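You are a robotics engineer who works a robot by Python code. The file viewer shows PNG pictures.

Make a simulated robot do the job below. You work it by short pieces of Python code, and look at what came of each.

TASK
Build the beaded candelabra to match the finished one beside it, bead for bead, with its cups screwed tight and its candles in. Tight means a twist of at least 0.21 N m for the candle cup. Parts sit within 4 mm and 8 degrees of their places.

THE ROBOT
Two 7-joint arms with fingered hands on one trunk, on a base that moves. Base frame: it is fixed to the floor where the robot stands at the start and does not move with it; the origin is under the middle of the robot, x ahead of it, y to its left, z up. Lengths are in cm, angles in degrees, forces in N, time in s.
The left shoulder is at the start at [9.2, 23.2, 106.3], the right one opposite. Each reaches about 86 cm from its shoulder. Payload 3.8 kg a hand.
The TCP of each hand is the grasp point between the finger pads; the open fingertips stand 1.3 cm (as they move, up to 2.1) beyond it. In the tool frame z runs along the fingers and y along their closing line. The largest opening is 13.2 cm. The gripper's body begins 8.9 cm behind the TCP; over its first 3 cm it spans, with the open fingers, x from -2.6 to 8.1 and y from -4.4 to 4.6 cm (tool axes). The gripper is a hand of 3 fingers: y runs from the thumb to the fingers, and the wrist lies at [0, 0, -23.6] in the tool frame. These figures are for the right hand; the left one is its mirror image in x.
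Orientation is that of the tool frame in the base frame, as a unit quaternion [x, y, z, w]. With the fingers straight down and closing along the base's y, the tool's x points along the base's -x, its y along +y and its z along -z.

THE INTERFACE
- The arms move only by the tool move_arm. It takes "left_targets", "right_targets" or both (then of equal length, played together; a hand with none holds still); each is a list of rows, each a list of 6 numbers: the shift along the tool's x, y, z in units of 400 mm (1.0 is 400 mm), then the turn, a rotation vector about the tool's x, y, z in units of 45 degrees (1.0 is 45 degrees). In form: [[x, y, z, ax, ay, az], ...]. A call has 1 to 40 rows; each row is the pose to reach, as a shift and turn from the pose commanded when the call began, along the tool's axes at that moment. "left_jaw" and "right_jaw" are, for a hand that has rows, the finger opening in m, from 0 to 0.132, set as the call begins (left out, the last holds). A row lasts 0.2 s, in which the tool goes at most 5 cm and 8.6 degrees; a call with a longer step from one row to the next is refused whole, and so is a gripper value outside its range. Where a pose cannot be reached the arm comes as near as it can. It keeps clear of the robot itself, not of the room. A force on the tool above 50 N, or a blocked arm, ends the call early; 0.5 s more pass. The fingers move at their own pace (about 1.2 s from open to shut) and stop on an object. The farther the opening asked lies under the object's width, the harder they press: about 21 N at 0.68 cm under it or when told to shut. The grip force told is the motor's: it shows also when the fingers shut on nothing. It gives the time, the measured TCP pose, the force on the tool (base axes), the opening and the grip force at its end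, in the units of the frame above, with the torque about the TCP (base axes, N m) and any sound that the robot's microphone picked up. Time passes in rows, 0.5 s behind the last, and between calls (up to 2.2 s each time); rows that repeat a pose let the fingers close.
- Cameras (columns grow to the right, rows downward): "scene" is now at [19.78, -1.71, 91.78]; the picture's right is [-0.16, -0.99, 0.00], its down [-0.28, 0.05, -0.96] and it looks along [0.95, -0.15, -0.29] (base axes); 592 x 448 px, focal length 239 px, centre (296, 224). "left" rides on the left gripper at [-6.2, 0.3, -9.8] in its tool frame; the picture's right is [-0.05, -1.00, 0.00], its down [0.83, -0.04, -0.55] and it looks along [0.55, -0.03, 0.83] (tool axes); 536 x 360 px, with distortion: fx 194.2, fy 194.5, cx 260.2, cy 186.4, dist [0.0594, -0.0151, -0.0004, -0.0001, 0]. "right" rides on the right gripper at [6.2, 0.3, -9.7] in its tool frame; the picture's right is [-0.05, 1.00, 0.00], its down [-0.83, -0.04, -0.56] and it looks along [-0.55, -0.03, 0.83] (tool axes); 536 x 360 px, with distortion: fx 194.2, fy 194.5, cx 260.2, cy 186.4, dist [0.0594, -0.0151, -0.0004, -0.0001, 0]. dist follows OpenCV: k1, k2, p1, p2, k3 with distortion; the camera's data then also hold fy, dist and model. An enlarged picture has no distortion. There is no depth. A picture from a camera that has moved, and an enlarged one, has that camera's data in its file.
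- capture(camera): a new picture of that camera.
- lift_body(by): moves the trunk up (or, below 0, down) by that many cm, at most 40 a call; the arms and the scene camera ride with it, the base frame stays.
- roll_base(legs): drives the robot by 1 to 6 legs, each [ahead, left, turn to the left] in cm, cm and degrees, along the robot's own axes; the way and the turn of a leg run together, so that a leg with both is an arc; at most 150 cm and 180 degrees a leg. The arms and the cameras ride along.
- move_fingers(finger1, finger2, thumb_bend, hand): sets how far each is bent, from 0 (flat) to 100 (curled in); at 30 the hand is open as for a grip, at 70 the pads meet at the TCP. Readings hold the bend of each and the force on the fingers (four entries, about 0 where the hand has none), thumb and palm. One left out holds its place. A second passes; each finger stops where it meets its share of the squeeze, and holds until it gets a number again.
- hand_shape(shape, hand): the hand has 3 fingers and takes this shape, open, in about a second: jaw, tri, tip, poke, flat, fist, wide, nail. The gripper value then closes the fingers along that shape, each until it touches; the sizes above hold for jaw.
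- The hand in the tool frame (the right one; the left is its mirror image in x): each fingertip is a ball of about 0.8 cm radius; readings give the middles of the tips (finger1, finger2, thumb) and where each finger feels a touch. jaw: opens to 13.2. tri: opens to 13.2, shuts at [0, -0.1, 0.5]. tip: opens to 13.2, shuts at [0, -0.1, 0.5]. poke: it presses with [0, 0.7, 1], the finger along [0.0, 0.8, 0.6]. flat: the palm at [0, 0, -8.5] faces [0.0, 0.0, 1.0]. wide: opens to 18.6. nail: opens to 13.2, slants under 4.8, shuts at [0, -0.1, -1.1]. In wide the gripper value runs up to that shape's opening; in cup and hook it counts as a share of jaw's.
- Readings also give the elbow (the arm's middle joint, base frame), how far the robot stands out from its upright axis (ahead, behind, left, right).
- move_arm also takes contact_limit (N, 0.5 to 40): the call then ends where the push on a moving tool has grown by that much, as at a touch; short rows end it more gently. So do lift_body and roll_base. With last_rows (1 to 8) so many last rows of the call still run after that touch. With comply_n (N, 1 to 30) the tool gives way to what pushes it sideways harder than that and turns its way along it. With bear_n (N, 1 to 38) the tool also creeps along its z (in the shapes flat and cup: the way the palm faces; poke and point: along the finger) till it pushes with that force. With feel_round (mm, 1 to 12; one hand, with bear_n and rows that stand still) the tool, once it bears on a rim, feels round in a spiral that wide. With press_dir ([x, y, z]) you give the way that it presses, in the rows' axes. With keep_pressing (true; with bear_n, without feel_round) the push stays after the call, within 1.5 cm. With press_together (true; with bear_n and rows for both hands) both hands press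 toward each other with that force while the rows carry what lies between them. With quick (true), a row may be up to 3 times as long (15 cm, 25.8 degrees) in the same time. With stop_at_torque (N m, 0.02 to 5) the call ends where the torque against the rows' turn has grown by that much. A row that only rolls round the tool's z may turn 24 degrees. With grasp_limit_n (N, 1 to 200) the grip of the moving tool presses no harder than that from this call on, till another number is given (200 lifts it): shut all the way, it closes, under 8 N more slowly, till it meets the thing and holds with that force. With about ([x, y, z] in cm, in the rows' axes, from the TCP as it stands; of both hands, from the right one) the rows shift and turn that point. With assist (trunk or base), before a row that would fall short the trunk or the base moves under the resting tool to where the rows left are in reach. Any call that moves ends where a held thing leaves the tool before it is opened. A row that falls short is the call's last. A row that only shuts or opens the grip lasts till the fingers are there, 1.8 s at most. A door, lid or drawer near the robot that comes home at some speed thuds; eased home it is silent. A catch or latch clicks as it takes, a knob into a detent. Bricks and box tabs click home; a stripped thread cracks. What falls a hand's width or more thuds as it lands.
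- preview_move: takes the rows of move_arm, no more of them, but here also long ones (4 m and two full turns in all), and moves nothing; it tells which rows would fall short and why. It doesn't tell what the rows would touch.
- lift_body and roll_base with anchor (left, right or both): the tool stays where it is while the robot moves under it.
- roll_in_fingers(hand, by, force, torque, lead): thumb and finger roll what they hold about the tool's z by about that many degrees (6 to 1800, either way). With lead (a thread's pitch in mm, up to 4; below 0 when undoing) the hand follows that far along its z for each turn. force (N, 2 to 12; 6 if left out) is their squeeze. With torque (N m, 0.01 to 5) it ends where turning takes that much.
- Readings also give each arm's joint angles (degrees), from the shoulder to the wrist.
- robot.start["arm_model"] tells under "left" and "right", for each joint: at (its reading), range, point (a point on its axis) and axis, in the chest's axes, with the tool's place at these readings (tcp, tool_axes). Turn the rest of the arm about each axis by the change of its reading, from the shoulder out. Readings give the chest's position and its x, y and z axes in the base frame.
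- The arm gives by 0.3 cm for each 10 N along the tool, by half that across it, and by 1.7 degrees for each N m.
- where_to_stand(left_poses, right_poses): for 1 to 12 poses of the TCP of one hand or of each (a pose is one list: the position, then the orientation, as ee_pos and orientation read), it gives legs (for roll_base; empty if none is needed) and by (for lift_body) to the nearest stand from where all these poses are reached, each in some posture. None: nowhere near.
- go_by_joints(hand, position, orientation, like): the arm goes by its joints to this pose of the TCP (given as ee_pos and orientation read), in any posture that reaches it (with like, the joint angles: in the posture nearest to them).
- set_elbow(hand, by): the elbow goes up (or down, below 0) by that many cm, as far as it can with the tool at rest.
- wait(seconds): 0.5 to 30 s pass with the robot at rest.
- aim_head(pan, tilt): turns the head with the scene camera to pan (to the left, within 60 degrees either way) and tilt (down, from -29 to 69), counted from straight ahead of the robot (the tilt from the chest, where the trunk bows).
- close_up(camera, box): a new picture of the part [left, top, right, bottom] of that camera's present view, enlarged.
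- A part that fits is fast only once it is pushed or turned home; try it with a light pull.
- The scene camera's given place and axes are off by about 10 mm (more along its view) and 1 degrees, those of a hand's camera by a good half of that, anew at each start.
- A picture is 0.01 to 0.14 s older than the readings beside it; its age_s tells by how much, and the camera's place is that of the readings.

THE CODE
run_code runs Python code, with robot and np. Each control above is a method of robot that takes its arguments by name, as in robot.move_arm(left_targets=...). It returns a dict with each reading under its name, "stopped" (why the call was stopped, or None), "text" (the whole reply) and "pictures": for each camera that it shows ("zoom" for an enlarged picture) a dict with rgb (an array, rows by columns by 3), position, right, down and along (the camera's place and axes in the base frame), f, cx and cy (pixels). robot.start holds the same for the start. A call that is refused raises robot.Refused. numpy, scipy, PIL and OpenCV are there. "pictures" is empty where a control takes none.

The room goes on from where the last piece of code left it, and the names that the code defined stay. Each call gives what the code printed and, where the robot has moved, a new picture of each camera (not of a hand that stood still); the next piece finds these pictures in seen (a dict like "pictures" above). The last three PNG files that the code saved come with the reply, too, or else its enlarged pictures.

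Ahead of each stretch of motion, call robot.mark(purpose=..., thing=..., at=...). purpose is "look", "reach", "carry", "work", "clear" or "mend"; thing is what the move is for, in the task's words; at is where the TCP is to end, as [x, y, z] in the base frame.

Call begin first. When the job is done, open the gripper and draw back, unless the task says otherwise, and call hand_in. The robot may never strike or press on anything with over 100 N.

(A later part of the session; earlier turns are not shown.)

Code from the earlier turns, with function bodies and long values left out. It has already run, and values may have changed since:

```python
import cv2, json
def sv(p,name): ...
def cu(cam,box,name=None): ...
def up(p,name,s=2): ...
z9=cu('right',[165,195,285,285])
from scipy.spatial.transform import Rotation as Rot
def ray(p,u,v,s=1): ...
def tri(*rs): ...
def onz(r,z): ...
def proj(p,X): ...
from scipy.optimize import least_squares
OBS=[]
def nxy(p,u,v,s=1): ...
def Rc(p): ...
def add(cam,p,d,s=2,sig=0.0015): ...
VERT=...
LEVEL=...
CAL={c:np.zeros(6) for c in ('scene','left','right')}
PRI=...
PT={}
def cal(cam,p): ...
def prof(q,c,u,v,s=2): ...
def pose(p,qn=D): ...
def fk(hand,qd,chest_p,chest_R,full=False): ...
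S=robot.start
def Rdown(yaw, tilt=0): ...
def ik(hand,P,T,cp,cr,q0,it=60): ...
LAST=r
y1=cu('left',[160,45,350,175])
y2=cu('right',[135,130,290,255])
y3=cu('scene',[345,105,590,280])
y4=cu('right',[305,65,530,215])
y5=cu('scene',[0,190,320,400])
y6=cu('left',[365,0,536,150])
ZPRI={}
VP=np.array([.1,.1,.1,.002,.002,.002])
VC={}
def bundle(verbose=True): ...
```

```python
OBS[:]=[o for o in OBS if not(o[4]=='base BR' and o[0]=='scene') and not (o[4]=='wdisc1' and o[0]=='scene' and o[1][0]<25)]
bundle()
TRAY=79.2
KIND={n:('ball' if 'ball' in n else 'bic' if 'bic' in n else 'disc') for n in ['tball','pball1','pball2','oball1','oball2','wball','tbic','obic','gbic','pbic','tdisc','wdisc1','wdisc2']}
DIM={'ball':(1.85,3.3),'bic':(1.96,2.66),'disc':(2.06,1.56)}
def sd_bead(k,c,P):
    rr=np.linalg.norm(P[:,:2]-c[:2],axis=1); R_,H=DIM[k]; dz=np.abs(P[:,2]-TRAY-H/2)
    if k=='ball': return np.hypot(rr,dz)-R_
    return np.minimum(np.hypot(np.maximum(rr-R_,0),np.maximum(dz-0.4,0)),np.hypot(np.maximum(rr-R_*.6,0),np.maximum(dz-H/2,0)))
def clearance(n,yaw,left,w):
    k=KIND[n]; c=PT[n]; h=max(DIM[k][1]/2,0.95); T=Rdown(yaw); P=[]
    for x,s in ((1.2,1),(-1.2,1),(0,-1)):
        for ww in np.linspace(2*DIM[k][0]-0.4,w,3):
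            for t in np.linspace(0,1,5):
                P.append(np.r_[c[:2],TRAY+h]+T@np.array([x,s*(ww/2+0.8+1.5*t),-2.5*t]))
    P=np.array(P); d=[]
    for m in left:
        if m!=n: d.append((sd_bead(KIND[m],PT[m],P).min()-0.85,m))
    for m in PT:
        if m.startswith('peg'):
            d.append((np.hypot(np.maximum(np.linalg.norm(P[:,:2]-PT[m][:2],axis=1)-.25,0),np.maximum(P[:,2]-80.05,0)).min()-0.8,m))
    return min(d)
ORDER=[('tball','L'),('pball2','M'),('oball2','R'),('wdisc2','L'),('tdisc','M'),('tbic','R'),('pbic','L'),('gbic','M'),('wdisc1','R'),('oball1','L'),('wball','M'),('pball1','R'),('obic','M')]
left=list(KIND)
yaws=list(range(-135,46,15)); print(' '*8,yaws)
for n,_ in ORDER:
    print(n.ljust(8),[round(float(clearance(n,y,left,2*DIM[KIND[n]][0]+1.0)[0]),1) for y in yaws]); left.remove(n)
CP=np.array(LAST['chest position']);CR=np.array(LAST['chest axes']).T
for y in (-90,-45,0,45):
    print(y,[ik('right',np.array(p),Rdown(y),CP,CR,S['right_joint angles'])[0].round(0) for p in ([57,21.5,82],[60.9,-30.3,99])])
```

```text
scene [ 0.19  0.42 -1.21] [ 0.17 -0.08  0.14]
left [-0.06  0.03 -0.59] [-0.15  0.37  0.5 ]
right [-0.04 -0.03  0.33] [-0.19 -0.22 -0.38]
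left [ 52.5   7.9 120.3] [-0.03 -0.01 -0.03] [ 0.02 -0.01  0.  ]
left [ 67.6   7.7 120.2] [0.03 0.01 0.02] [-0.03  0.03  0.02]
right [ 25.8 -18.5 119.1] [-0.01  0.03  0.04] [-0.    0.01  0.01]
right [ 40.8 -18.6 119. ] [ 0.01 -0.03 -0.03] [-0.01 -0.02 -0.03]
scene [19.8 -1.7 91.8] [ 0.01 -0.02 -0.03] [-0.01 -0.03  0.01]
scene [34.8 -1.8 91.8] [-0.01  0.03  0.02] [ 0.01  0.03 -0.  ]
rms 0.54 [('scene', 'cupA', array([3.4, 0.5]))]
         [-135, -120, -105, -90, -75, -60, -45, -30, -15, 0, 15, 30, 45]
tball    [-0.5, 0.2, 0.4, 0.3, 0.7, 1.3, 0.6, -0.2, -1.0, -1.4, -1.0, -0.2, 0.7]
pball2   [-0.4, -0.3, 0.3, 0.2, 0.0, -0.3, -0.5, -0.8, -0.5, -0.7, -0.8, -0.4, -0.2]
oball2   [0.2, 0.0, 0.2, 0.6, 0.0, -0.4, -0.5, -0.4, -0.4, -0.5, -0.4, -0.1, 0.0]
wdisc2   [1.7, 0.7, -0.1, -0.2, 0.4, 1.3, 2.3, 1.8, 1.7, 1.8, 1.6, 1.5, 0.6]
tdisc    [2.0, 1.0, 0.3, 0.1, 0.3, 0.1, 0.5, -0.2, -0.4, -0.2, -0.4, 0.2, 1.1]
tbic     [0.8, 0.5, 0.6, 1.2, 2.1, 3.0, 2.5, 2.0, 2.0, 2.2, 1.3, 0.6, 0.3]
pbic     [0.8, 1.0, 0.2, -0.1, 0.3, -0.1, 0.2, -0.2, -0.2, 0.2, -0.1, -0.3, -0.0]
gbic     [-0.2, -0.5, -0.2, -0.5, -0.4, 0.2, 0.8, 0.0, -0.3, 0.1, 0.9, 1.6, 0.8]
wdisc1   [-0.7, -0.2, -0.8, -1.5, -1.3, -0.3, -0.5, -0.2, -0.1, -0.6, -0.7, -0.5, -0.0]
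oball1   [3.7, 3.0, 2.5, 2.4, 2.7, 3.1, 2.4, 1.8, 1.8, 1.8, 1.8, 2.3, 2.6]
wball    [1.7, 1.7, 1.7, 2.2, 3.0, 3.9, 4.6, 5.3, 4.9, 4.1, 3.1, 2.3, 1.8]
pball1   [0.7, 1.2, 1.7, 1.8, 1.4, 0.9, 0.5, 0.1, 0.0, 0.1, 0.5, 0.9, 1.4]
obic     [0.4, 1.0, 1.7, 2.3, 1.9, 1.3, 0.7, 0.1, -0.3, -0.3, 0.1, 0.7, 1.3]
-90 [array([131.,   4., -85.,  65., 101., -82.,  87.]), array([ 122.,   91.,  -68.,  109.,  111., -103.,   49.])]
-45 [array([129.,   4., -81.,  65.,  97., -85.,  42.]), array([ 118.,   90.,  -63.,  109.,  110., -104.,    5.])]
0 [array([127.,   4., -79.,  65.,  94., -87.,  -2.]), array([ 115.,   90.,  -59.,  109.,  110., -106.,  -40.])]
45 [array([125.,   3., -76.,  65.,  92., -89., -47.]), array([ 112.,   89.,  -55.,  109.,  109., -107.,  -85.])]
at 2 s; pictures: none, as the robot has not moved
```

```python
CMD={'right':np.array([46.98,-19.0,109.27,0.0]),'left':np.array([61.4,7.5,110.5,0.0])}  # x,y,z,yaw
def smooth(wps,rad=4.0,vmax=4.6,wmax=8.2,a0=1.3,aend=0.8,acc=1.6):
    W=[np.array(w,float) for w in wps]; pts=[W[0]]
    rads=rad if np.ndim(rad) else [rad]*(len(W)-2)
    for i in range(1,len(W)-1):
        a,b,c=W[i-1],W[i],W[i+1]; la=np.linalg.norm((b-a)[:3]); lc=np.linalg.norm((c-b)[:3])
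        ra=min(rads[i-1],la*(0.5 if i>1 else 0.7)); rc=min(rads[i-1],lc*(0.5 if i<len(W)-2 else 0.7))
        p0=b+(a-b)*ra/max(la,1e-6); p2=b+(c-b)*rc/max(lc,1e-6)
        for t in np.linspace(0,1,16): pts.append((1-t)**2*p0+2*t*(1-t)*b+t*t*p2)
    pts.append(W[-1]); pts=np.array(pts); d=np.diff(pts,axis=0)
    s=np.r_[0,np.cumsum(np.maximum(np.linalg.norm(d[:,:3],axis=1),np.abs(d[:,3])*vmax/wmax)+1e-9)]; L=s[-1]
    n=1
    while True:
        st=np.minimum(vmax,np.minimum(a0+acc*np.arange(n),aend+acc*np.arange(n)[::-1]))
        if st.sum()>=L: break
        n+=1
    ss=np.cumsum(st*L/st.sum())
    return np.stack([np.interp(ss,s,pts[:,k]) for k in range(4)],1)
def rows_of(hand,poses):
    c=CMD[hand]; T=Rdown(c[3])
    return [list(map(float,np.r_[T.T@(p[:3]-c[:3])/40,0,0,-(p[3]-c[3])/45])) for p in poses]
def meas(r,hand='right'):
    T=Rot.from_quat(r[hand+'_orientation']).as_matrix(); M=T@Rdown(0).T
    yaw=np.degrees(np.arctan2(M[1,0]-M[0,1],M[0,0]+M[1,1])); yaw=(yaw-CMD[hand][3]+180)%360-180+CMD[hand][3]
    return np.r_[r[hand+'_ee_pos'],yaw],T
LOG=[]
def rep(r,hand='right'):
    m,T=meas(r,hand)
    print('t',r['t'],'stop:',r['stopped'],'| pos',m.round(2),'err',(m-CMD[hand]).round(2),'tilt',np.degrees(T[:2,2]).round(2),'F',r[hand+'_force'],'Tq',r[hand+'_torque'],'w',r[hand+'_width'],'gf',r[hand+'_gripper_force'])
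    print('   tips',r[hand+'_fingertips'],'ff',r[hand+'_finger forces'],'q',r[hand+'_joint angles'],'chest',r['chest position'])
    extra=[l for l in r['text'].split('\n') if not l.startswith(('left_','right_','t:','trunk travel','robot x','stands out','chest ','head pan'))]+[l for l in r['text'].split('\n') if 'touch' in l and l.startswith(hand)]
    if extra: print('   ',extra)
def go(poses,jaw=None,left=None,**kw):
    global LAST
    a=dict(right_targets=rows_of('right',poses))
    if left is not None: a['left_targets']=rows_of('left',left)
    if jaw is not None: a['right_jaw']=jaw/100
    r=robot.move_arm(**a,**kw); LAST=r
    CMD['right']=np.array(poses[-1],float)
    if left is not None: CMD['left']=np.array(left[-1],float)
    LOG.append((r['t'],CMD['right'].copy(),meas(r),r['stopped']))
    rep(r); return r
t=PT['tball']
Pr=smooth([CMD['right'],[t[0]-2,t[1]-6,99,-55],[t[0],t[1],87.5,-60]],rad=10)
Pl=smooth([CMD['left'],[56,30,109,35],[48,46,103,60]],rad=10)
Pl=np.vstack([Pl,np.repeat(Pl[-1:],len(Pr)-len(Pl),0)]) if len(Pl)<len(Pr) else Pl
print(len(Pr),len(Pl)); print(np.c_[Pr,Pl].round(1))
print(robot.preview_move(right_targets=rows_of('right',Pr),left_targets=rows_of('left',Pl))['text'])
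```

```text
14 14
[[ 47.2 -17.9 108.9  -1.8  61.1   8.7 110.4   1.9]
 [ 47.8 -15.3 108.2  -5.8  60.5  11.4 110.2   6.1]
 [ 48.8 -11.4 107.  -12.1  59.5  15.6 110.   12.6]
 [ 49.7  -7.4 105.8 -18.5  58.4  19.9 109.7  19.3]
 [ 50.6  -3.4 104.6 -24.8  57.3  24.2 109.3  26. ]
 [ 51.6   0.6 103.4 -31.2  56.   28.4 108.6  32.5]
 [ 52.5   4.6 102.2 -37.6  54.5  32.4 107.7  38.8]
 [ 53.4   8.5 100.9 -43.9  52.8  36.3 106.6  44.9]
 [ 54.4  12.3  99.1 -49.4  50.9  40.1 105.2  50.8]
 [ 55.2  15.6  96.5 -54.   49.3  43.4 104.   55.9]
 [ 56.   18.3  93.3 -57.2  48.3  45.3 103.2  59. ]
 [ 56.6  20.1  90.1 -58.9  48.   46.  103.   60. ]
 [ 57.   21.1  88.2 -59.7  48.   46.  103.   60. ]
 [ 57.1  21.5  87.5 -60.   48.   46.  103.   60. ]]
every row is in reach
left fingertips at the last pose, as now bent (base frame): [[42.4, 50.7, 102.5], [41.2, 48.7, 102.5], [54.6, 42.2, 102.6]]
right fingertips at the last pose, as now bent (base frame): [[63.0, 26.1, 87.1], [64.2, 24.0, 87.1], [50.6, 17.6, 87.2]]
at 2 s; pictures: scene
```

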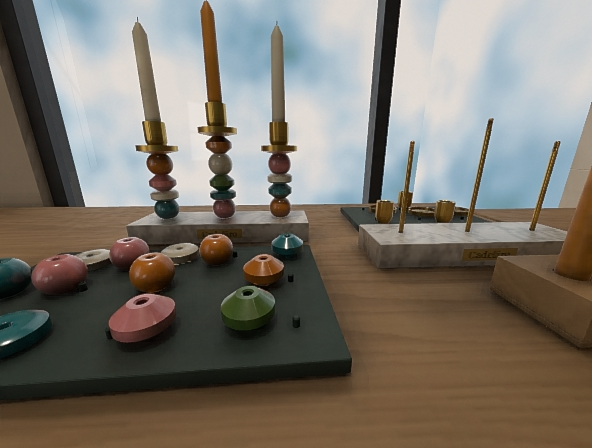

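```python
robot.mark(purpose='reach',thing='teal ball bead',at=[57.1,21.5,87.5])
r=go(Pr,jaw=5.0,left=Pl)
rep(r,'left')
h1=cu('right',[140,60,380,280]); up(h1,'a1.png',2)
```

```text
t 4.9 stop: None | pos [ 57.19  21.22  87.37 -60.  ] err [ 0.12 -0.27 -0.13 -0.  ] tilt [ 0.24 -0.27] F [0.0, -0.8, 0.5] Tq [0.03, 0.03, 0.0] w 4.95 gf 0.1
   tips [[1.23, 3.27, 0.52], [-1.15, 3.35, 0.5], [-0.05, -3.43, 0.37]] ff [0.1, 0.1, 0.0, 0.0, 0.0, 0.0] q [137.0, 6.3, -84.3, 64.2, 107.1, -84.8, 55.5] chest [19.66, 0.0, 104.94]
    ["left joints allow a turn about the tool's z of: [160.0, -180.0]", "right joints allow a turn about the tool's z of: [120.0, -230.0]"]
t 4.9 stop: None | pos [ 47.93  45.81 103.1   60.  ] err [-0.07 -0.19  0.1   0.  ] tilt [ 0.21 -0.14] F [-0.6, 0.1, -0.3] Tq [0.03, -0.02, 0.0] w 13.2 gf 0.2
   tips [[-1.29, 7.39, 0.47], [1.27, 7.4, 0.49], [0.01, -7.44, 0.36]] ff [0.1, 0.1, 0.1, 0.0, 0.1, 0.0] q [131.4, 124.3, -73.0, 114.2, -64.9, 113.2, -5.7] chest [19.66, 0.0, 104.94]
    ["left joints allow a turn about the tool's z of: [160.0, -180.0]", "right joints allow a turn about the tool's z of: [120.0, -230.0]"]
at 5 s; pictures: scene, right, left, a1.png
```

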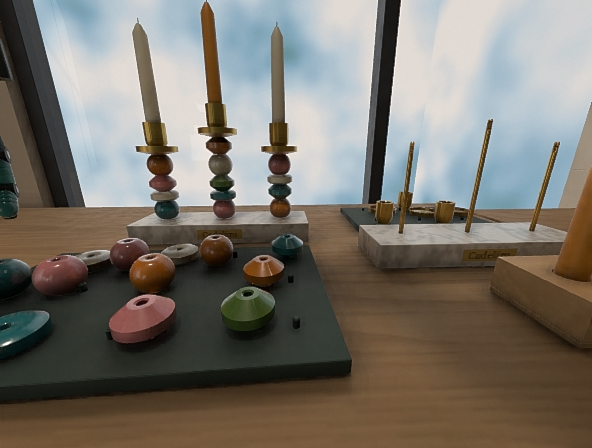

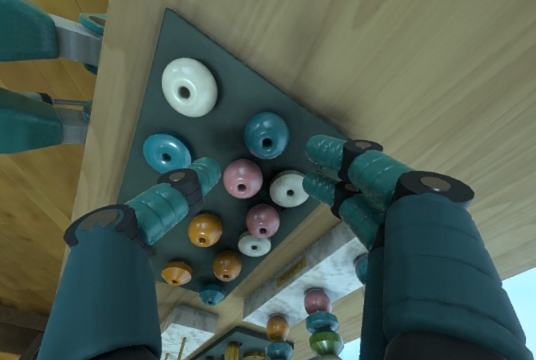

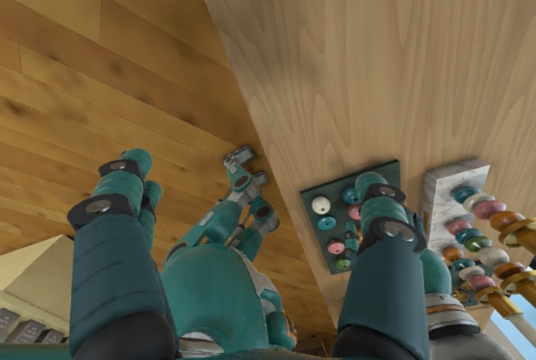

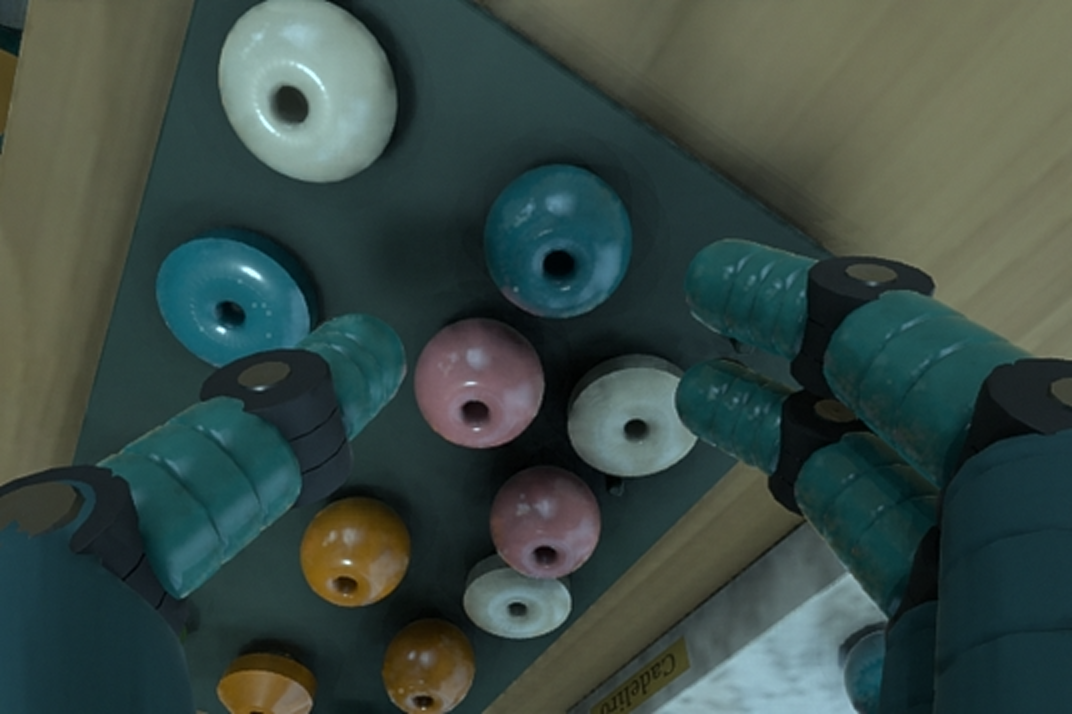

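```python
add('right',h1,{'wball':(289,104),'tball':(559,264),'tdisc':(230,314),'pball1':(475,412),'wdisc1':(635,429),'pball2':(545,555),'oball1':(345,584),'wdisc2':(517,608),'oball2':(424,702)},sig=0.002)
bundle()
for n in KIND: print(n,PT[n].round(2))
def toolcam(p,r,hand='right',cam='right'):
    # the calibrated camera, expressed in the tool frame
    q=cal(cam,p); T=Rot.from_quat(r[hand+'_orientation']).as_matrix(); P=np.array(r[hand+'_ee_pos'])
    q['position']=T.T@(q['position']-P)
    for k in ('right','down','along'): q[k]=T.T@q[k]
    return q
def big(p,s=2): return cv2.resize(p['rgb'],None,fx=s,fy=s,interpolation=cv2.INTER_CUBIC)
def dots(im,q,X,s=2,col=(255,0,0)):
    for u,v in proj(q,X):
        if np.isfinite(u) and abs(u)<5000 and abs(v)<5000: cv2.circle(im,(int(round(((u+.5)*s-.5)*8)),int(round(((v+.5)*s-.5)*8))),8,col,-1,cv2.LINE_AA,3)
def sphere_sil(q,c,R_,n=48):
    d=np.array(c)-q['position']; L=np.linalg.norm(d); d/=L
    a=np.cross(d,[0.3,0.5,0.8]); a/=np.linalg.norm(a); b=np.cross(d,a); th=np.linspace(0,2*np.pi,n,endpoint=False)
    return np.array(c)-d*R_**2/L+R_*np.sqrt(1-(R_/L)**2)*(np.outer(np.cos(th),a)+np.outer(np.sin(th),b))
qt=toolcam(h1,r); print(qt['position'],qt['along'])
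im=big(h1)
for tp in r['right_fingertips']: dots(im,qt,sphere_sil(qt,tp,0.8))
q=cal('right',h1)
for n in KIND:
    if KIND[n]=='ball': dots(im,q,sphere_sil(q,PT[n]-[0,0,1.65],1.85),col=(255,255,0))
sv(im,'a1.png')
```

```text
scene [ 0.13  0.42 -0.99] [ 0.15 -0.11  0.15]
left [-0.09 -0.2  -0.78] [-0.1   0.34  0.47]
right [-0.08  0.19  0.49] [-0.18 -0.17 -0.34]
left [ 52.5   7.9 120.3] [-0.03 -0.   -0.02] [ 0.02 -0.01  0.  ]
left [ 67.6   7.7 120.2] [ 0.02 -0.01  0.  ] [-0.02  0.02  0.02]
right [ 25.8 -18.5 119.1] [-0.01  0.02  0.02] [ 0.    0.01 -0.02]
right [ 40.8 -18.6 119. ] [ 0.03 -0.01 -0.02] [-0.02 -0.02 -0.06]
right [54.3 27.  97.1] [-0.03  0.01  0.01] [0.01 0.   0.07]
scene [19.8 -1.7 91.8] [ 0.02 -0.02 -0.05] [-0.01 -0.03  0.01]
scene [34.8 -1.8 91.8] [-0.02  0.02  0.04] [ 0.01  0.03 -0.  ]
rms 0.55 [('scene', 'cupA', array([3.4, 0.5]))]
tball [57.38 21.62 82.38]
pball1 [57.33 16.88 82.38]
pball2 [61.63 12.74 82.37]
oball1 [56.32  8.44 82.36]
oball2 [61.19  3.27 82.37]
wball [50.8  22.12 82.37]
tbic [61.93 -5.21 81.71]
obic [55.71 -2.05 81.7 ]
gbic [49.79 -0.7  81.7 ]
pbic [49.89  6.63 81.69]
tdisc [50.28 15.55 80.58]
wdisc1 [62.44 17.28 80.57]
wdisc2 [62.95  7.91 80.58]
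[ 5.93060621  0.25835733 -9.50507317] [-0.55696657 -0.03451746  0.82981732]
at 5 s; pictures: a1.png
```

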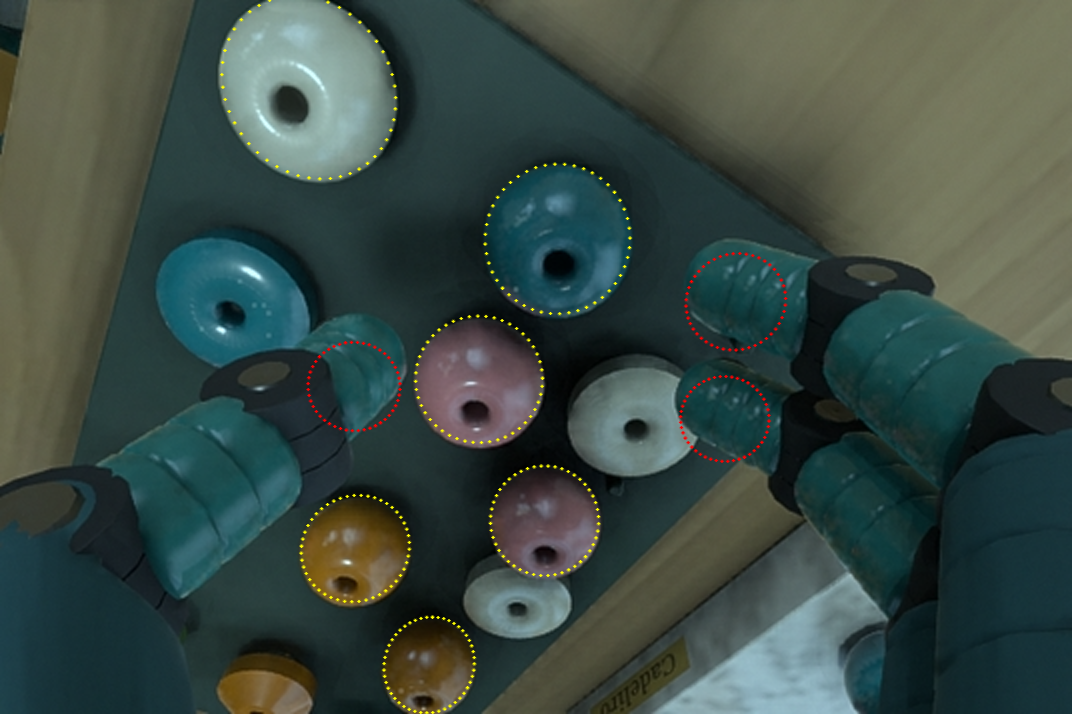

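```python
h2=cu('right',[280,120,380,220]); im=big(h2); qt=toolcam(h2,r)
for tp in r['right_fingertips']: dots(im,qt,sphere_sil(qt,tp,0.8))
sv(im,'a1.png')
h3=cu('right',[140,140,240,230]); im=big(h3); qt=toolcam(h3,r)
for tp in r['right_fingertips']: dots(im,qt,sphere_sil(qt,tp,0.8))
sv(im,'a2.png')
h4=cu('scene',[0,130,120,300]); im=big(h4); q=cal('scene',h4)
T=Rot.from_quat(r['right_orientation']).as_matrix()
for tp in r['right_fingertips']: dots(im,q,sphere_sil(q,np.array(r['right_ee_pos'])+T@tp,0.8))
sv(im,'a3.png')
```

```text
at 5 s; pictures: a1.png, a2.png, a3.png
```

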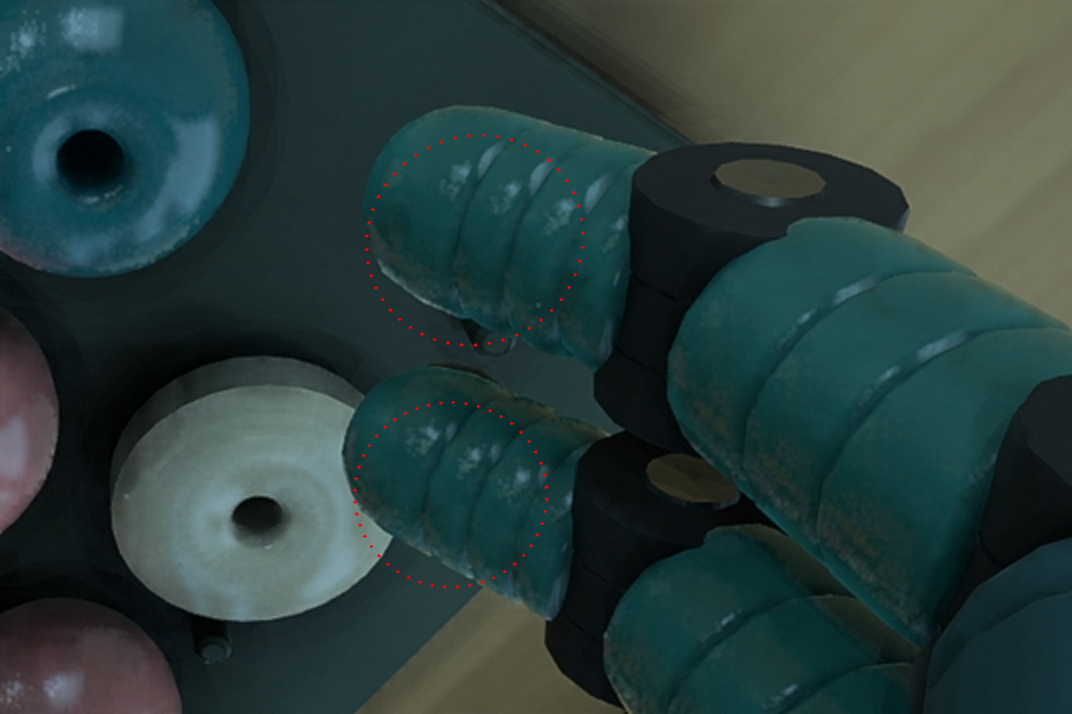

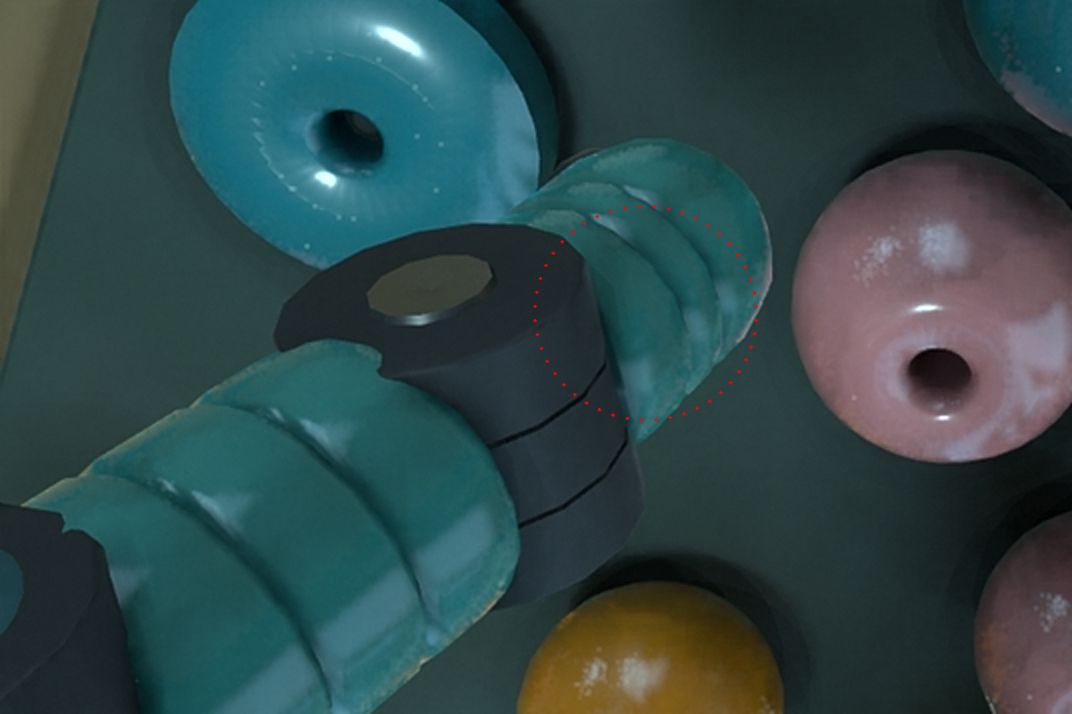

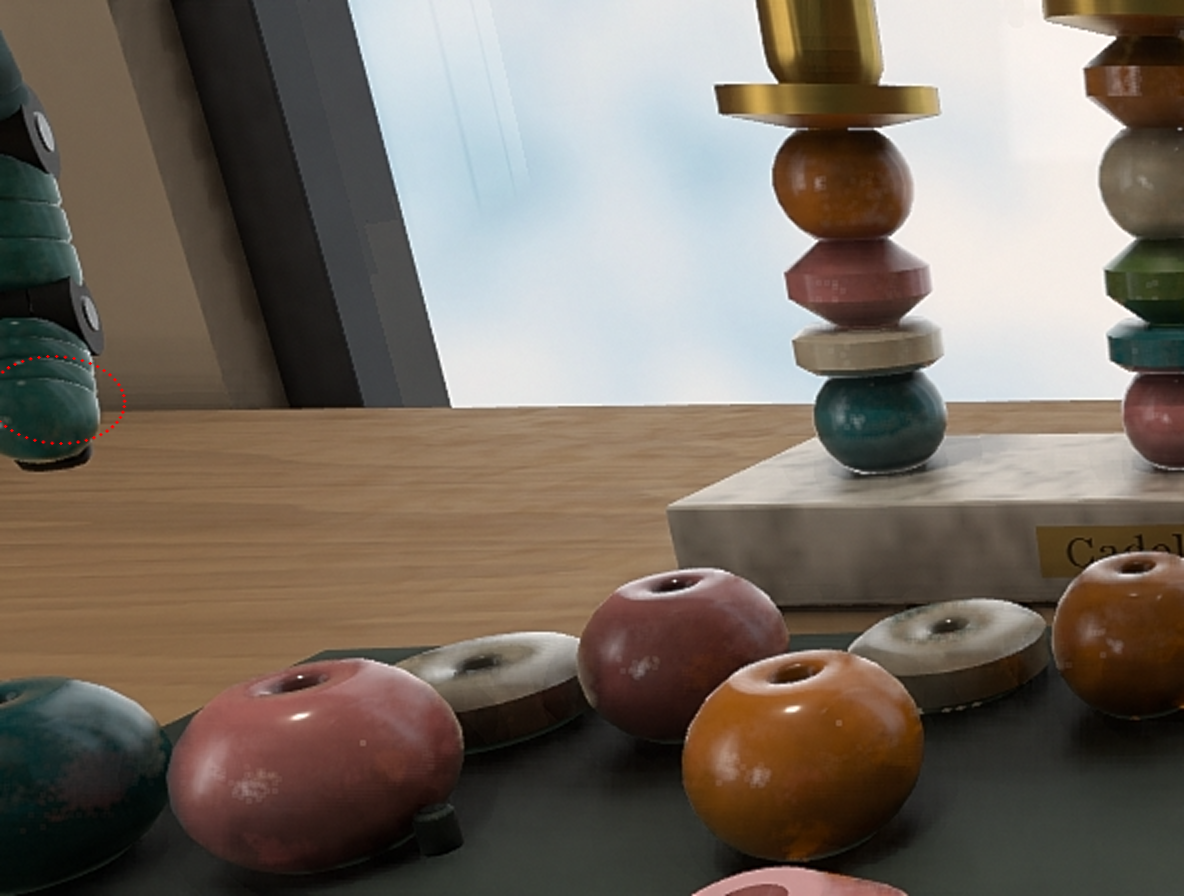

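```python
TOOLOBS=[]; KNOWN={}
def addtool(p,r,X,uv,s=2,sig=0.005):
    T=Rot.from_quat(r['right_orientation']).as_matrix(); W=np.array(r['right_ee_pos'])+T@np.array(X)
    TOOLOBS.append((Rc(p).T@(W-p['position']),nxy(p,*uv,s),sig))
tp=r['right_fingertips']
addtool(h2,r,tp[0],(472,212)); addtool(h2,r,tp[1],(437,460)); addtool(h3,r,tp[2],(660,250))
KNOWN['f2a']=(np.array(r['right_ee_pos'])+T@tp[1],0.15); PT['f2a']=KNOWN['f2a'][0]
add('scene',h4,{'f2a':(27,418)},sig=0.004)
def bundle(verbose=True):
    names=sorted({o[4] for o in OBS}); ix={n:i for i,n in enumerate(names)}
    cams=list(CAL); vk=[(o[0],)+tuple(o[1]) for o in OBS]; views=sorted(set(vk))
    X0=[]
    for n in names:
        if n in PT: X0.append(PT[n]); continue
        rs=[(o[1],o[2]@np.r_[o[3],1]/np.linalg.norm(np.r_[o[3],1])) for o in OBS if o[4]==n]
        far=max(np.linalg.norm(a[0]-rs[0][0]) for a in rs)
        X0.append(tri(*rs)[0] if far>2 else onz(rs[0],93 if 'top' in n else 80))
    nc=6*len(cams); nv=6*len(views)
    x0=np.r_[np.concatenate([CAL[c] for c in cams]),np.zeros(nv),np.ravel(X0)]
    ci=np.array([cams.index(o[0]) for o in OBS]); pi=np.array([ix[o[4]] for o in OBS]); vi=np.array([views.index(k) for k in vk])
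    Op=np.array([o[1] for o in OBS]);OR=np.array([o[2] for o in OBS]);Ox=np.array([o[3] for o in OBS]);Os=np.array([o[5] for o in OBS])
    def res(x):
        C=x[:nc].reshape(-1,6);V=x[nc:nc+nv].reshape(-1,6);X=x[nc+nv:].reshape(-1,3)
        E=C[ci]+V[vi]
        dR=Rot.from_rotvec(E[:,3:]).as_matrix()
        c=np.einsum('nji,nj->ni',OR,X[pi]-Op)-E[:,:3]
        c=np.einsum('nji,nj->ni',dR,c)
        r=[((c[:,:2]/c[:,2:]-Ox)/Os[:,None]).ravel()]
        Cr=C[cams.index('right')]; Rr=Rot.from_rotvec(Cr[3:]).as_matrix()
        for cc,xy,sg in TOOLOBS:
            c=Rr.T@(cc-Cr[:3]); r.append((c[:2]/c[2]-xy)/sg)
        r+= [C[i]/PRI[k] for i,k in enumerate(cams)]+[(V/VP).ravel()]
        for a,b in VERT:
            if a in ix and b in ix: r.append((X[ix[a]]-X[ix[b]])[:2]/0.03)
        for g in LEVEL:
            g=[n for n in g if n in ix]
            if len(g)>1:
                zz=X[[ix[n] for n in g],2]; r.append((zz-zz.mean())/0.03)
        for n,(z,s) in ZPRI.items():
            if n in ix: r.append([(X[ix[n],2]-z)/s])
        for n,(z,s) in KNOWN.items():
            if n in ix: r.append((X[ix[n]]-z)/s)
        return np.concatenate(r)
    s=least_squares(res,x0,x_scale='jac')
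    for i,c in enumerate(cams): CAL[c]=s.x[6*i:6*i+6]
    for i,v in enumerate(views): VC[v]=s.x[nc+6*i:nc+6*i+6]
    X=s.x[nc+nv:].reshape(-1,3)
    for n in names: PT[n]=X[ix[n]]
    rr=res(s.x); r=rr[:2*len(OBS)].reshape(-1,2)
    if verbose:
        for c in cams: print(c,CAL[c][:3].round(2),np.degrees(CAL[c][3:]).round(2))
        if verbose>1:
            for v in views: print(v[0],np.round(v[1:],1),VC[v][:3].round(2),np.degrees(VC[v][3:]).round(2))
        print('rms',np.sqrt((r**2).mean()).round(2),[(o[0],o[4],e.round(1)) for o,e in zip(OBS,r) if np.abs(e).max()>2.5],'tool',rr[2*len(OBS):2*len(OBS)+2*len(TOOLOBS)].round(1))
bundle(2)
for n in list(KIND)+['bt FR','rodL top','rodM top','rodR top','rodL base','f2a']: print(n,PT[n].round(2))
print(KNOWN)
qt=toolcam(h1,r); print(qt['position'],qt['along'])
```

```text
scene [ 0.25  0.01 -0.88] [ 0.16 -0.17  0.1 ]
left [-0.02 -0.09 -1.07] [-0.1   0.45  0.4 ]
right [-0.11  0.53  0.28] [-0.2  -0.14 -0.47]
left [ 52.5   7.9 120.3] [-0.02 -0.01 -0.03] [ 0.02 -0.    0.01]
left [ 67.6   7.7 120.2] [0.02 0.   0.  ] [-0.03  0.02  0.01]
right [ 25.8 -18.5 119.1] [-0.03  0.02  0.05] [ 0.   -0.01  0.  ]
right [ 40.8 -18.6 119. ] [ 0.01 -0.02 -0.01] [-0.01 -0.03 -0.04]
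right [54.3 27.  97.1] [-0.01  0.01  0.02] [0.01 0.01 0.08]
scene [19.8 -1.7 91.8] [ 0.01 -0.03 -0.05] [-0.   -0.05  0.01]
scene [34.8 -1.8 91.8] [0.04 0.01 0.05] [-0.01  0.05 -0.  ]
scene [34.8 -1.8 91.8] [-0.04  0.02  0.  ] [ 0.01  0.   -0.  ]
rms 0.55 [('scene', 'cupA', array([3.4, 0.5]))] tool [-0.6 -1.4  1.1 -0.6 -0.2  2.2]
tball [57.45 21.47 82.78]
pball1 [57.4  16.74 82.78]
pball2 [61.7  12.63 82.77]
oball1 [56.42  8.32 82.76]
oball2 [61.28  3.18 82.77]
wball [50.88 21.96 82.77]
tbic [62.04 -5.28 82.12]
obic [55.83 -2.13 82.11]
gbic [49.91 -0.8  82.1 ]
pbic [50.   6.5 82.1]
tdisc [50.37 15.41 80.99]
wdisc1 [62.5  17.16 80.98]
wdisc2 [63.02  7.81 80.99]
bt FR [45.39 -7.31 79.44]
rodL top [ 62.49 -21.08  93.39]
rodM top [ 61.41 -30.45  95.99]
rodR top [ 60.37 -39.85  93.37]
rodL base [ 62.48 -21.07  81.49]
f2a [60.59 22.   86.93]
{'f2a': (array([60.66827656, 21.89664331, 86.88138359]), 0.15)}
[ 5.76039449  0.2240999  -9.86704734] [-0.55722029 -0.03412762  0.8296631 ]
at 5 s; pictures: none, as the robot has not moved
```

```python
TRAY=79.44
m,_=meas(LAST); err=m-CMD['right']
g=np.r_[PT['tball'][:2]-err[:2],81.72,-60]
robot.mark(purpose='reach',thing='teal ball bead',at=list(g[:3]))
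r=go(smooth([CMD['right'],[g[0],g[1],85,-60],g],rad=1,vmax=2.0),contact_limit=5)
h5=cu('right',[170,100,370,260]); up(h5,'a1.png',2)
if r['stopped'] is None:
    r=go([CMD['right']],jaw=0,grasp_limit_n=8)
    h6=cu('right',[170,100,370,260]); up(h6,'a2.png',2)
```

```text
t 7.7 stop: None | pos [ 57.38  21.64  81.78 -59.9 ] err [ 0.06 -0.1   0.06  0.1 ] tilt [ 0.14 -0.21] F [-0.1, -1.6, -0.1] Tq [0.03, 0.02, 0.02] w 4.95 gf 0.0
   tips [[1.23, 3.27, 0.52], [-1.15, 3.35, 0.5], [-0.05, -3.43, 0.37]] ff [0.0, 0.0, 0.0, 0.0, 0.0, 0.0] q [131.5, 3.5, -87.5, 62.9, 103.3, -80.4, 55.4] chest [19.63, -0.12, 105.2]
    ["right joints allow a turn about the tool's z of: [120.0, -220.0]"]
t 9.0 stop: None | pos [ 57.41  21.62  81.79 -60.  ] err [ 0.09 -0.12  0.07 -0.  ] tilt [ 0.2  -0.11] F [0.9, 0.4, 0.1] Tq [0.03, 0.03, 0.0] w 3.14 gf 7.4
   tips [[1.18, 2.02, 0.55], [-1.18, 2.42, 0.57], [-0.05, -2.65, 0.4]] ff [1.0, 0.3, 0.0, 0.1, 1.4, 0.0] q [131.5, 3.6, -87.5, 63.0, 103.2, -80.4, 55.5] chest [19.63, -0.12, 105.2]
    ["right joints allow a turn about the tool's z of: [120.0, -220.0]", 'right_touch: [[0.69, 1.41, 0.57], [-0.77, 1.72, 0.65], [0.03, -1.91, 0.53]]']
at 9 s; pictures: scene, right, a1.png, a2.png
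```

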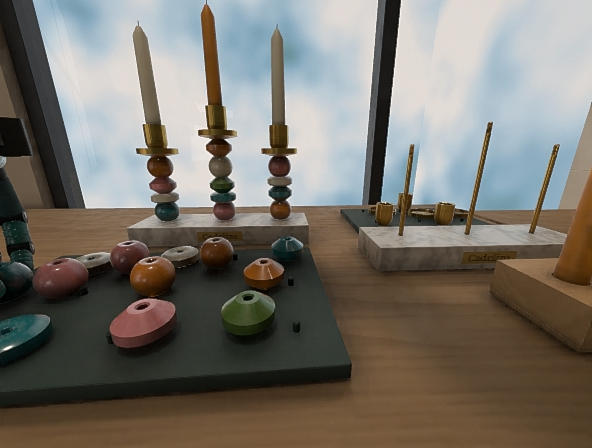

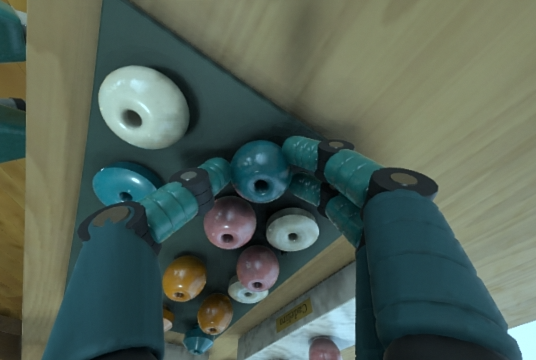

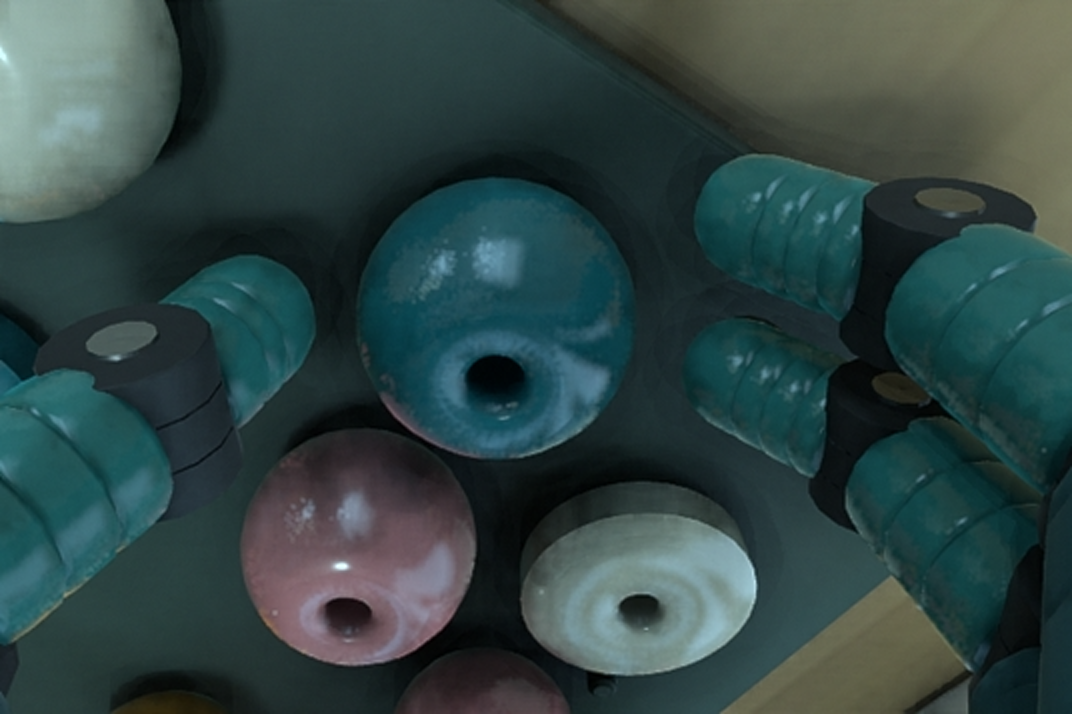

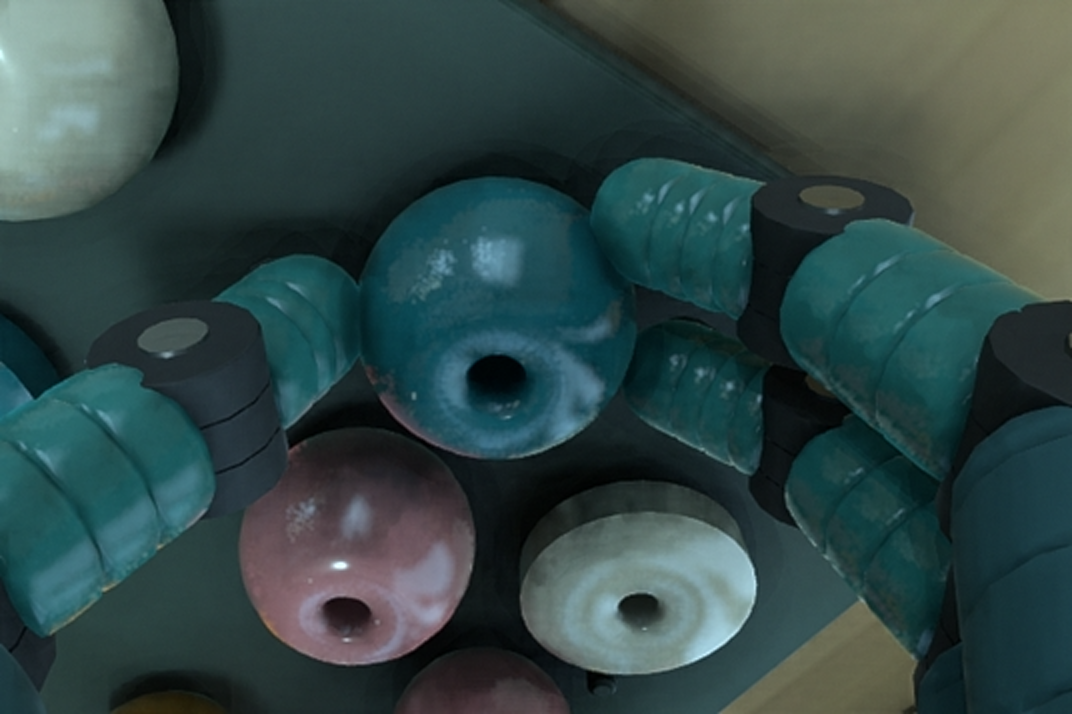

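```python
c=robot.capture(camera='right'); print(c['text'][:600]); print([k for k in c])
qt=toolcam(h6,r)
o,d=ray(qt,497,318,2)
o1,d1=ray(qt,358,318,2);o2,d2=ray(qt,636,318,2)
ang=np.arccos(d1@d2)/2; print('centre by size',o+d*1.85/np.sin(ang))
print([onz((o,d),z) for z in (0.3,0.5,0.7,0.9,1.1)])
print('hole',[onz(ray(qt,497,377,2),z) for z in (-1.3,-1.1,-0.9,-0.7)])
tp=np.array(r['right_fingertips'])
for z in (0.5,0.7,0.9):
    s=least_squares(lambda x:np.linalg.norm(tp-[x[0],x[1],z],axis=1)-x[2],[0,0,2.6]); print(z,s.x)
```

```text
taken
['stopped', 'text', 'taken', 'pictures']
centre by size [-0.08845514  0.18846311  0.54881957]
[array([0.05, 0.2 , 0.3 ]), array([-0.06,  0.19,  0.5 ]), array([-0.17,  0.18,  0.7 ]), array([-0.29,  0.18,  0.9 ]), array([-0.4 ,  0.17,  1.1 ])]
hole [array([ 0.18,  0.21, -1.3 ]), array([ 0.05,  0.2 , -1.1 ]), array([-0.09,  0.19, -0.9 ]), array([-0.22,  0.19, -0.7 ])]
0.5 [-0.38777264 -0.0648586   2.6090317 ]
0.7 [-0.38719244 -0.0714354   2.61776511]
0.9 [-0.38661224 -0.07801219  2.64167164]
at 9 s; pictures: none, as the robot has not moved
```

```python
im=big(h6); qt=toolcam(h6,r); print(qt['position'],{a:b for a,b in h6.items() if a!='rgb'})
for t_ in tp: dots(im,qt,sphere_sil(qt,t_,0.8))
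dots(im,qt,sphere_sil(qt,[-0.39,-0.07,0.8],1.85),col=(255,255,0))
dots(im,qt,r['right_touch'],col=(0,255,0))
sv(im,'a1.png')
h7=cu('scene',[0,215,100,305]); im=big(h7); q=cal('scene',h7)
T=Rot.from_quat(r['right_orientation']).as_matrix()
for t_ in tp: dots(im,q,sphere_sil(q,np.array(r['right_ee_pos'])+T@t_,0.8))
dots(im,q,sphere_sil(q,PT['tball']-[0,0,1.65],1.85),col=(255,255,0))
dots(im,q,sphere_sil(q,PT['pball1']-[0,0,1.65],1.85),col=(255,255,0))
sv(im,'a2.png')
```

```text
[ 5.75407602  0.48907297 -9.75896652] {'position': array([54.75, 27.45, 91.47]), 'right': array([0.891, 0.454, 0.002]), 'down': array([ 0.3755, -0.7394,  0.5588]), 'along': array([ 0.2552, -0.4972, -0.8293]), 'f': 438.5, 'cx': 246.6, 'cy': 192.5, 'age_s': 0.026}
at 9 s; pictures: a1.png, a2.png
```

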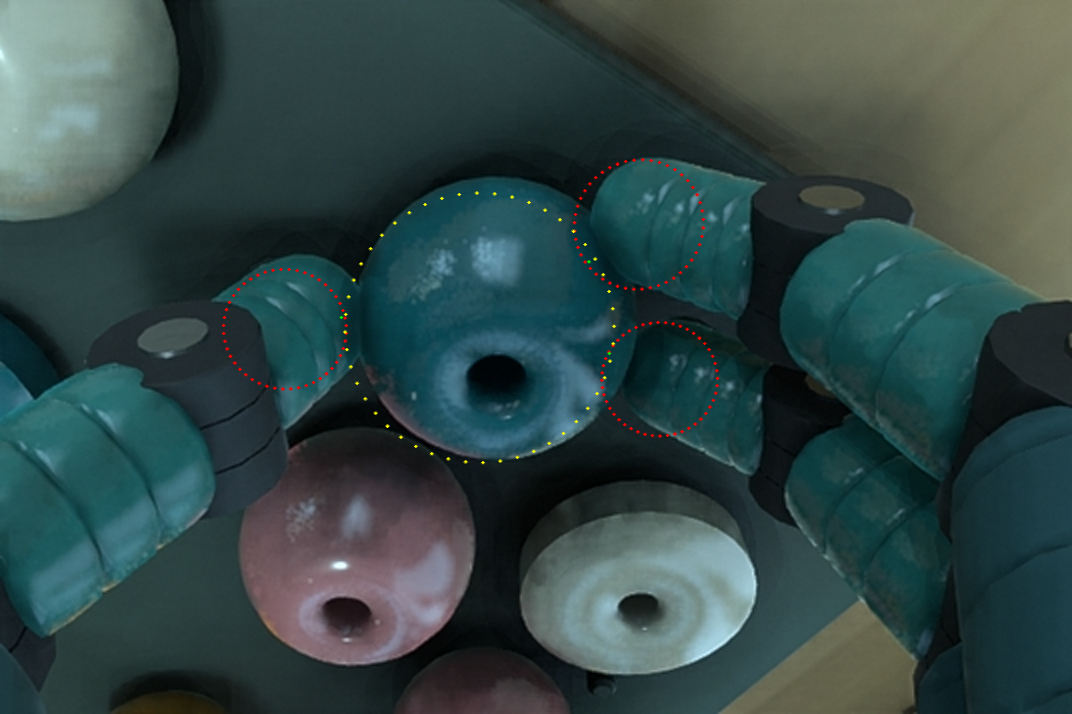

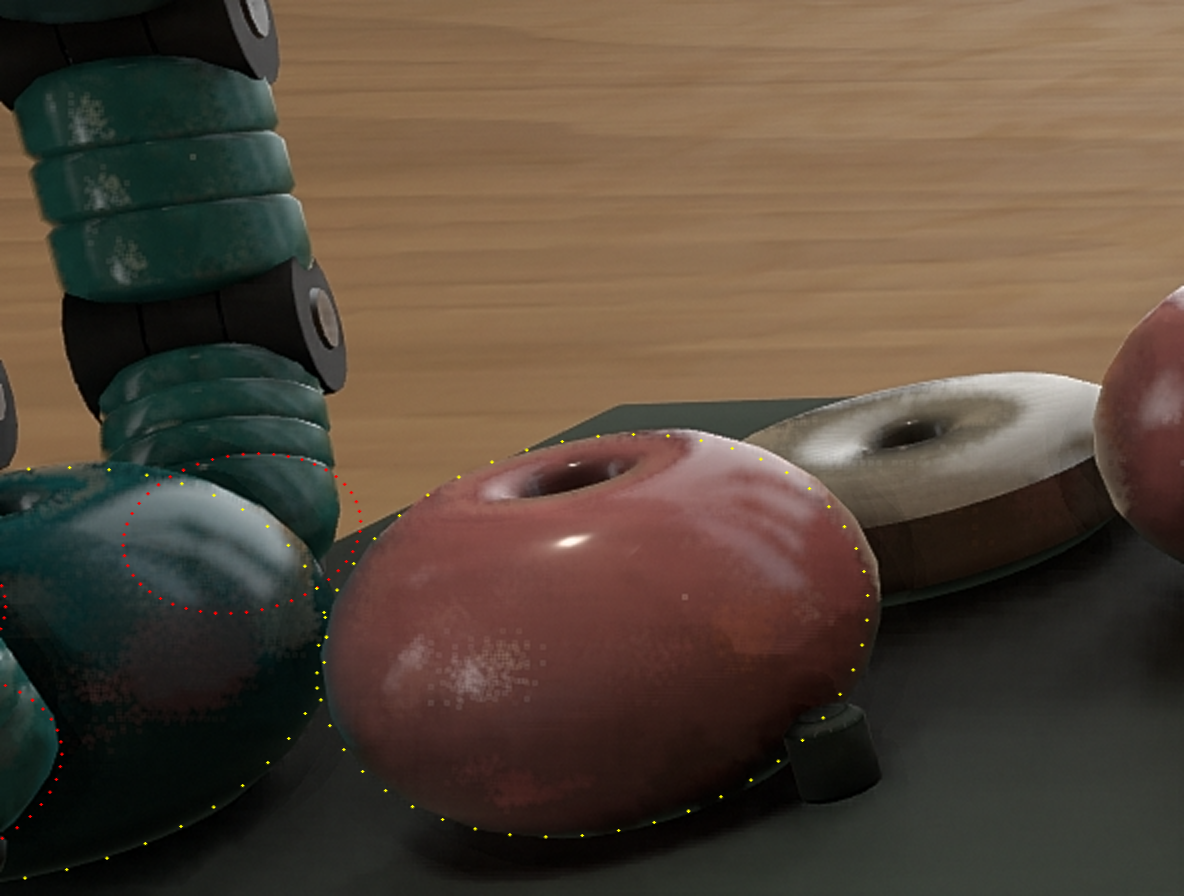

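```python
NOM_P=np.array([6.2,0.33,-9.72])
Ms=[Rot.from_quat(rr['right_orientation']).as_matrix().T@Rc(pp) for pp,rr in ((z9,S),(h6,r))]+[Rdown(0).T@Rc(z9)]
print([m.round(4) for m in Ms])
NOM_R=Rot.from_matrix(np.array(Ms)).mean().as_matrix()
def addtool(p,X,uv,s=2,sig=0.005): TOOLOBS.append((NOM_R.T@(np.array(X)-NOM_P),nxy(p,*uv,s),sig))
def toolcam(p):
    q=dict(p); C=CAL['right']; q['position']=NOM_P+NOM_R@C[:3]; R1=NOM_R@Rot.from_rotvec(C[3:]).as_matrix()
    q['right'],q['down'],q['along']=R1[:,0],R1[:,1],R1[:,2]; return q
TOOLOBS.clear()
addtool(h2,[1.2,3.27,0.52],(472,212)); addtool(h2,[-1.18,3.35,0.5],(437,460)); addtool(h3,[-0.03,-3.43,0.4],(660,250),sig=0.012)
addtool(h6,[1.2,2.02,0.55],(654,223)); addtool(h6,[-1.18,2.42,0.55],(679,376)); addtool(h6,[-0.38,-0.07,0.7],(497,318),sig=0.008)
add('right',h6,{'tball':(497,377),'pball1':(346,614),'wdisc1':(639,609)},sig=0.003)
bundle(2)
qt=toolcam(h6); print(qt['position'],qt['along'])
o,d=ray(qt,497,318,2); print('centre by size',o+d*1.85/np.sin(ang))
for n in ['tball','bt FR','rodL top','rodM top','rodR top','rodL base']: print(n,PT[n].round(2))
```

```text
[array([[-5.180e-02, -8.309e-01, -5.540e-01],
       [ 9.987e-01, -4.320e-02, -2.850e-02],
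       [-3.000e-04, -5.547e-01,  8.320e-01]]), array([[-5.230e-02, -8.300e-01, -5.553e-01],
       [ 9.986e-01, -4.340e-02, -2.920e-02],
       [ 2.000e-04, -5.560e-01,  8.312e-01]]), array([[-5.180e-02, -8.309e-01, -5.540e-01],
       [ 9.987e-01, -4.320e-02, -2.850e-02],
       [-3.000e-04, -5.547e-01,  8.320e-01]])]
scene [ 0.12  0.11 -0.95] [ 0.16 -0.04  0.17]
left [-0.09 -0.14 -1.12] [-0.1   0.33  0.5 ]
right [-0.06  0.42  0.25] [-0.2  -0.19 -0.31]
left [ 52.5   7.9 120.3] [-0.03  0.   -0.02] [ 0.01 -0.01  0.  ]
left [ 67.6   7.7 120.2] [ 0.03 -0.01 -0.01] [-0.02  0.03  0.02]
right [ 25.8 -18.5 119.1] [-0.01  0.02  0.03] [ 0.01 -0.01 -0.02]
right [ 40.8 -18.6 119. ] [ 0.01 -0.   -0.  ] [-0.02 -0.03 -0.06]
right [54.3 27.  97.1] [ 0.08 -0.02  0.03] [0.03 0.04 0.07]
right [54.8 27.4 91.5] [-0.11  0.06  0.01] [-0.02 -0.03  0.01]
scene [19.8 -1.7 91.8] [-0.01 -0.01 -0.08] [-0.01 -0.06  0.  ]
scene [34.8 -1.8 91.8] [ 0.05 -0.01  0.06] [0.   0.06 0.01]
scene [34.8 -1.8 91.8] [-0.04  0.02  0.02] [ 0.01  0.   -0.01]
rms 0.54 [('scene', 'cupA', array([3.4, 0.5]))] tool [-0.9 -1.   0.9 -0.  -0.7  0.9  0.9 -0.7 -0.4  0.3  0.   1.7]
[ 5.70897581  0.24091262 -9.74392405] [-0.55716983 -0.03220575  0.82977381]
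centre by size [-0.12347492 -0.06088537  0.5695345 ]
tball [57.53 21.63 82.66]
bt FR [45.36 -7.22 79.31]
rodL top [ 62.48 -21.07  93.3 ]
rodM top [ 61.37 -30.47  95.91]
rodR top [ 60.29 -39.88  93.27]
rodL base [ 62.47 -21.06  81.36]
at 9 s; pictures: none, as the robot has not moved
```

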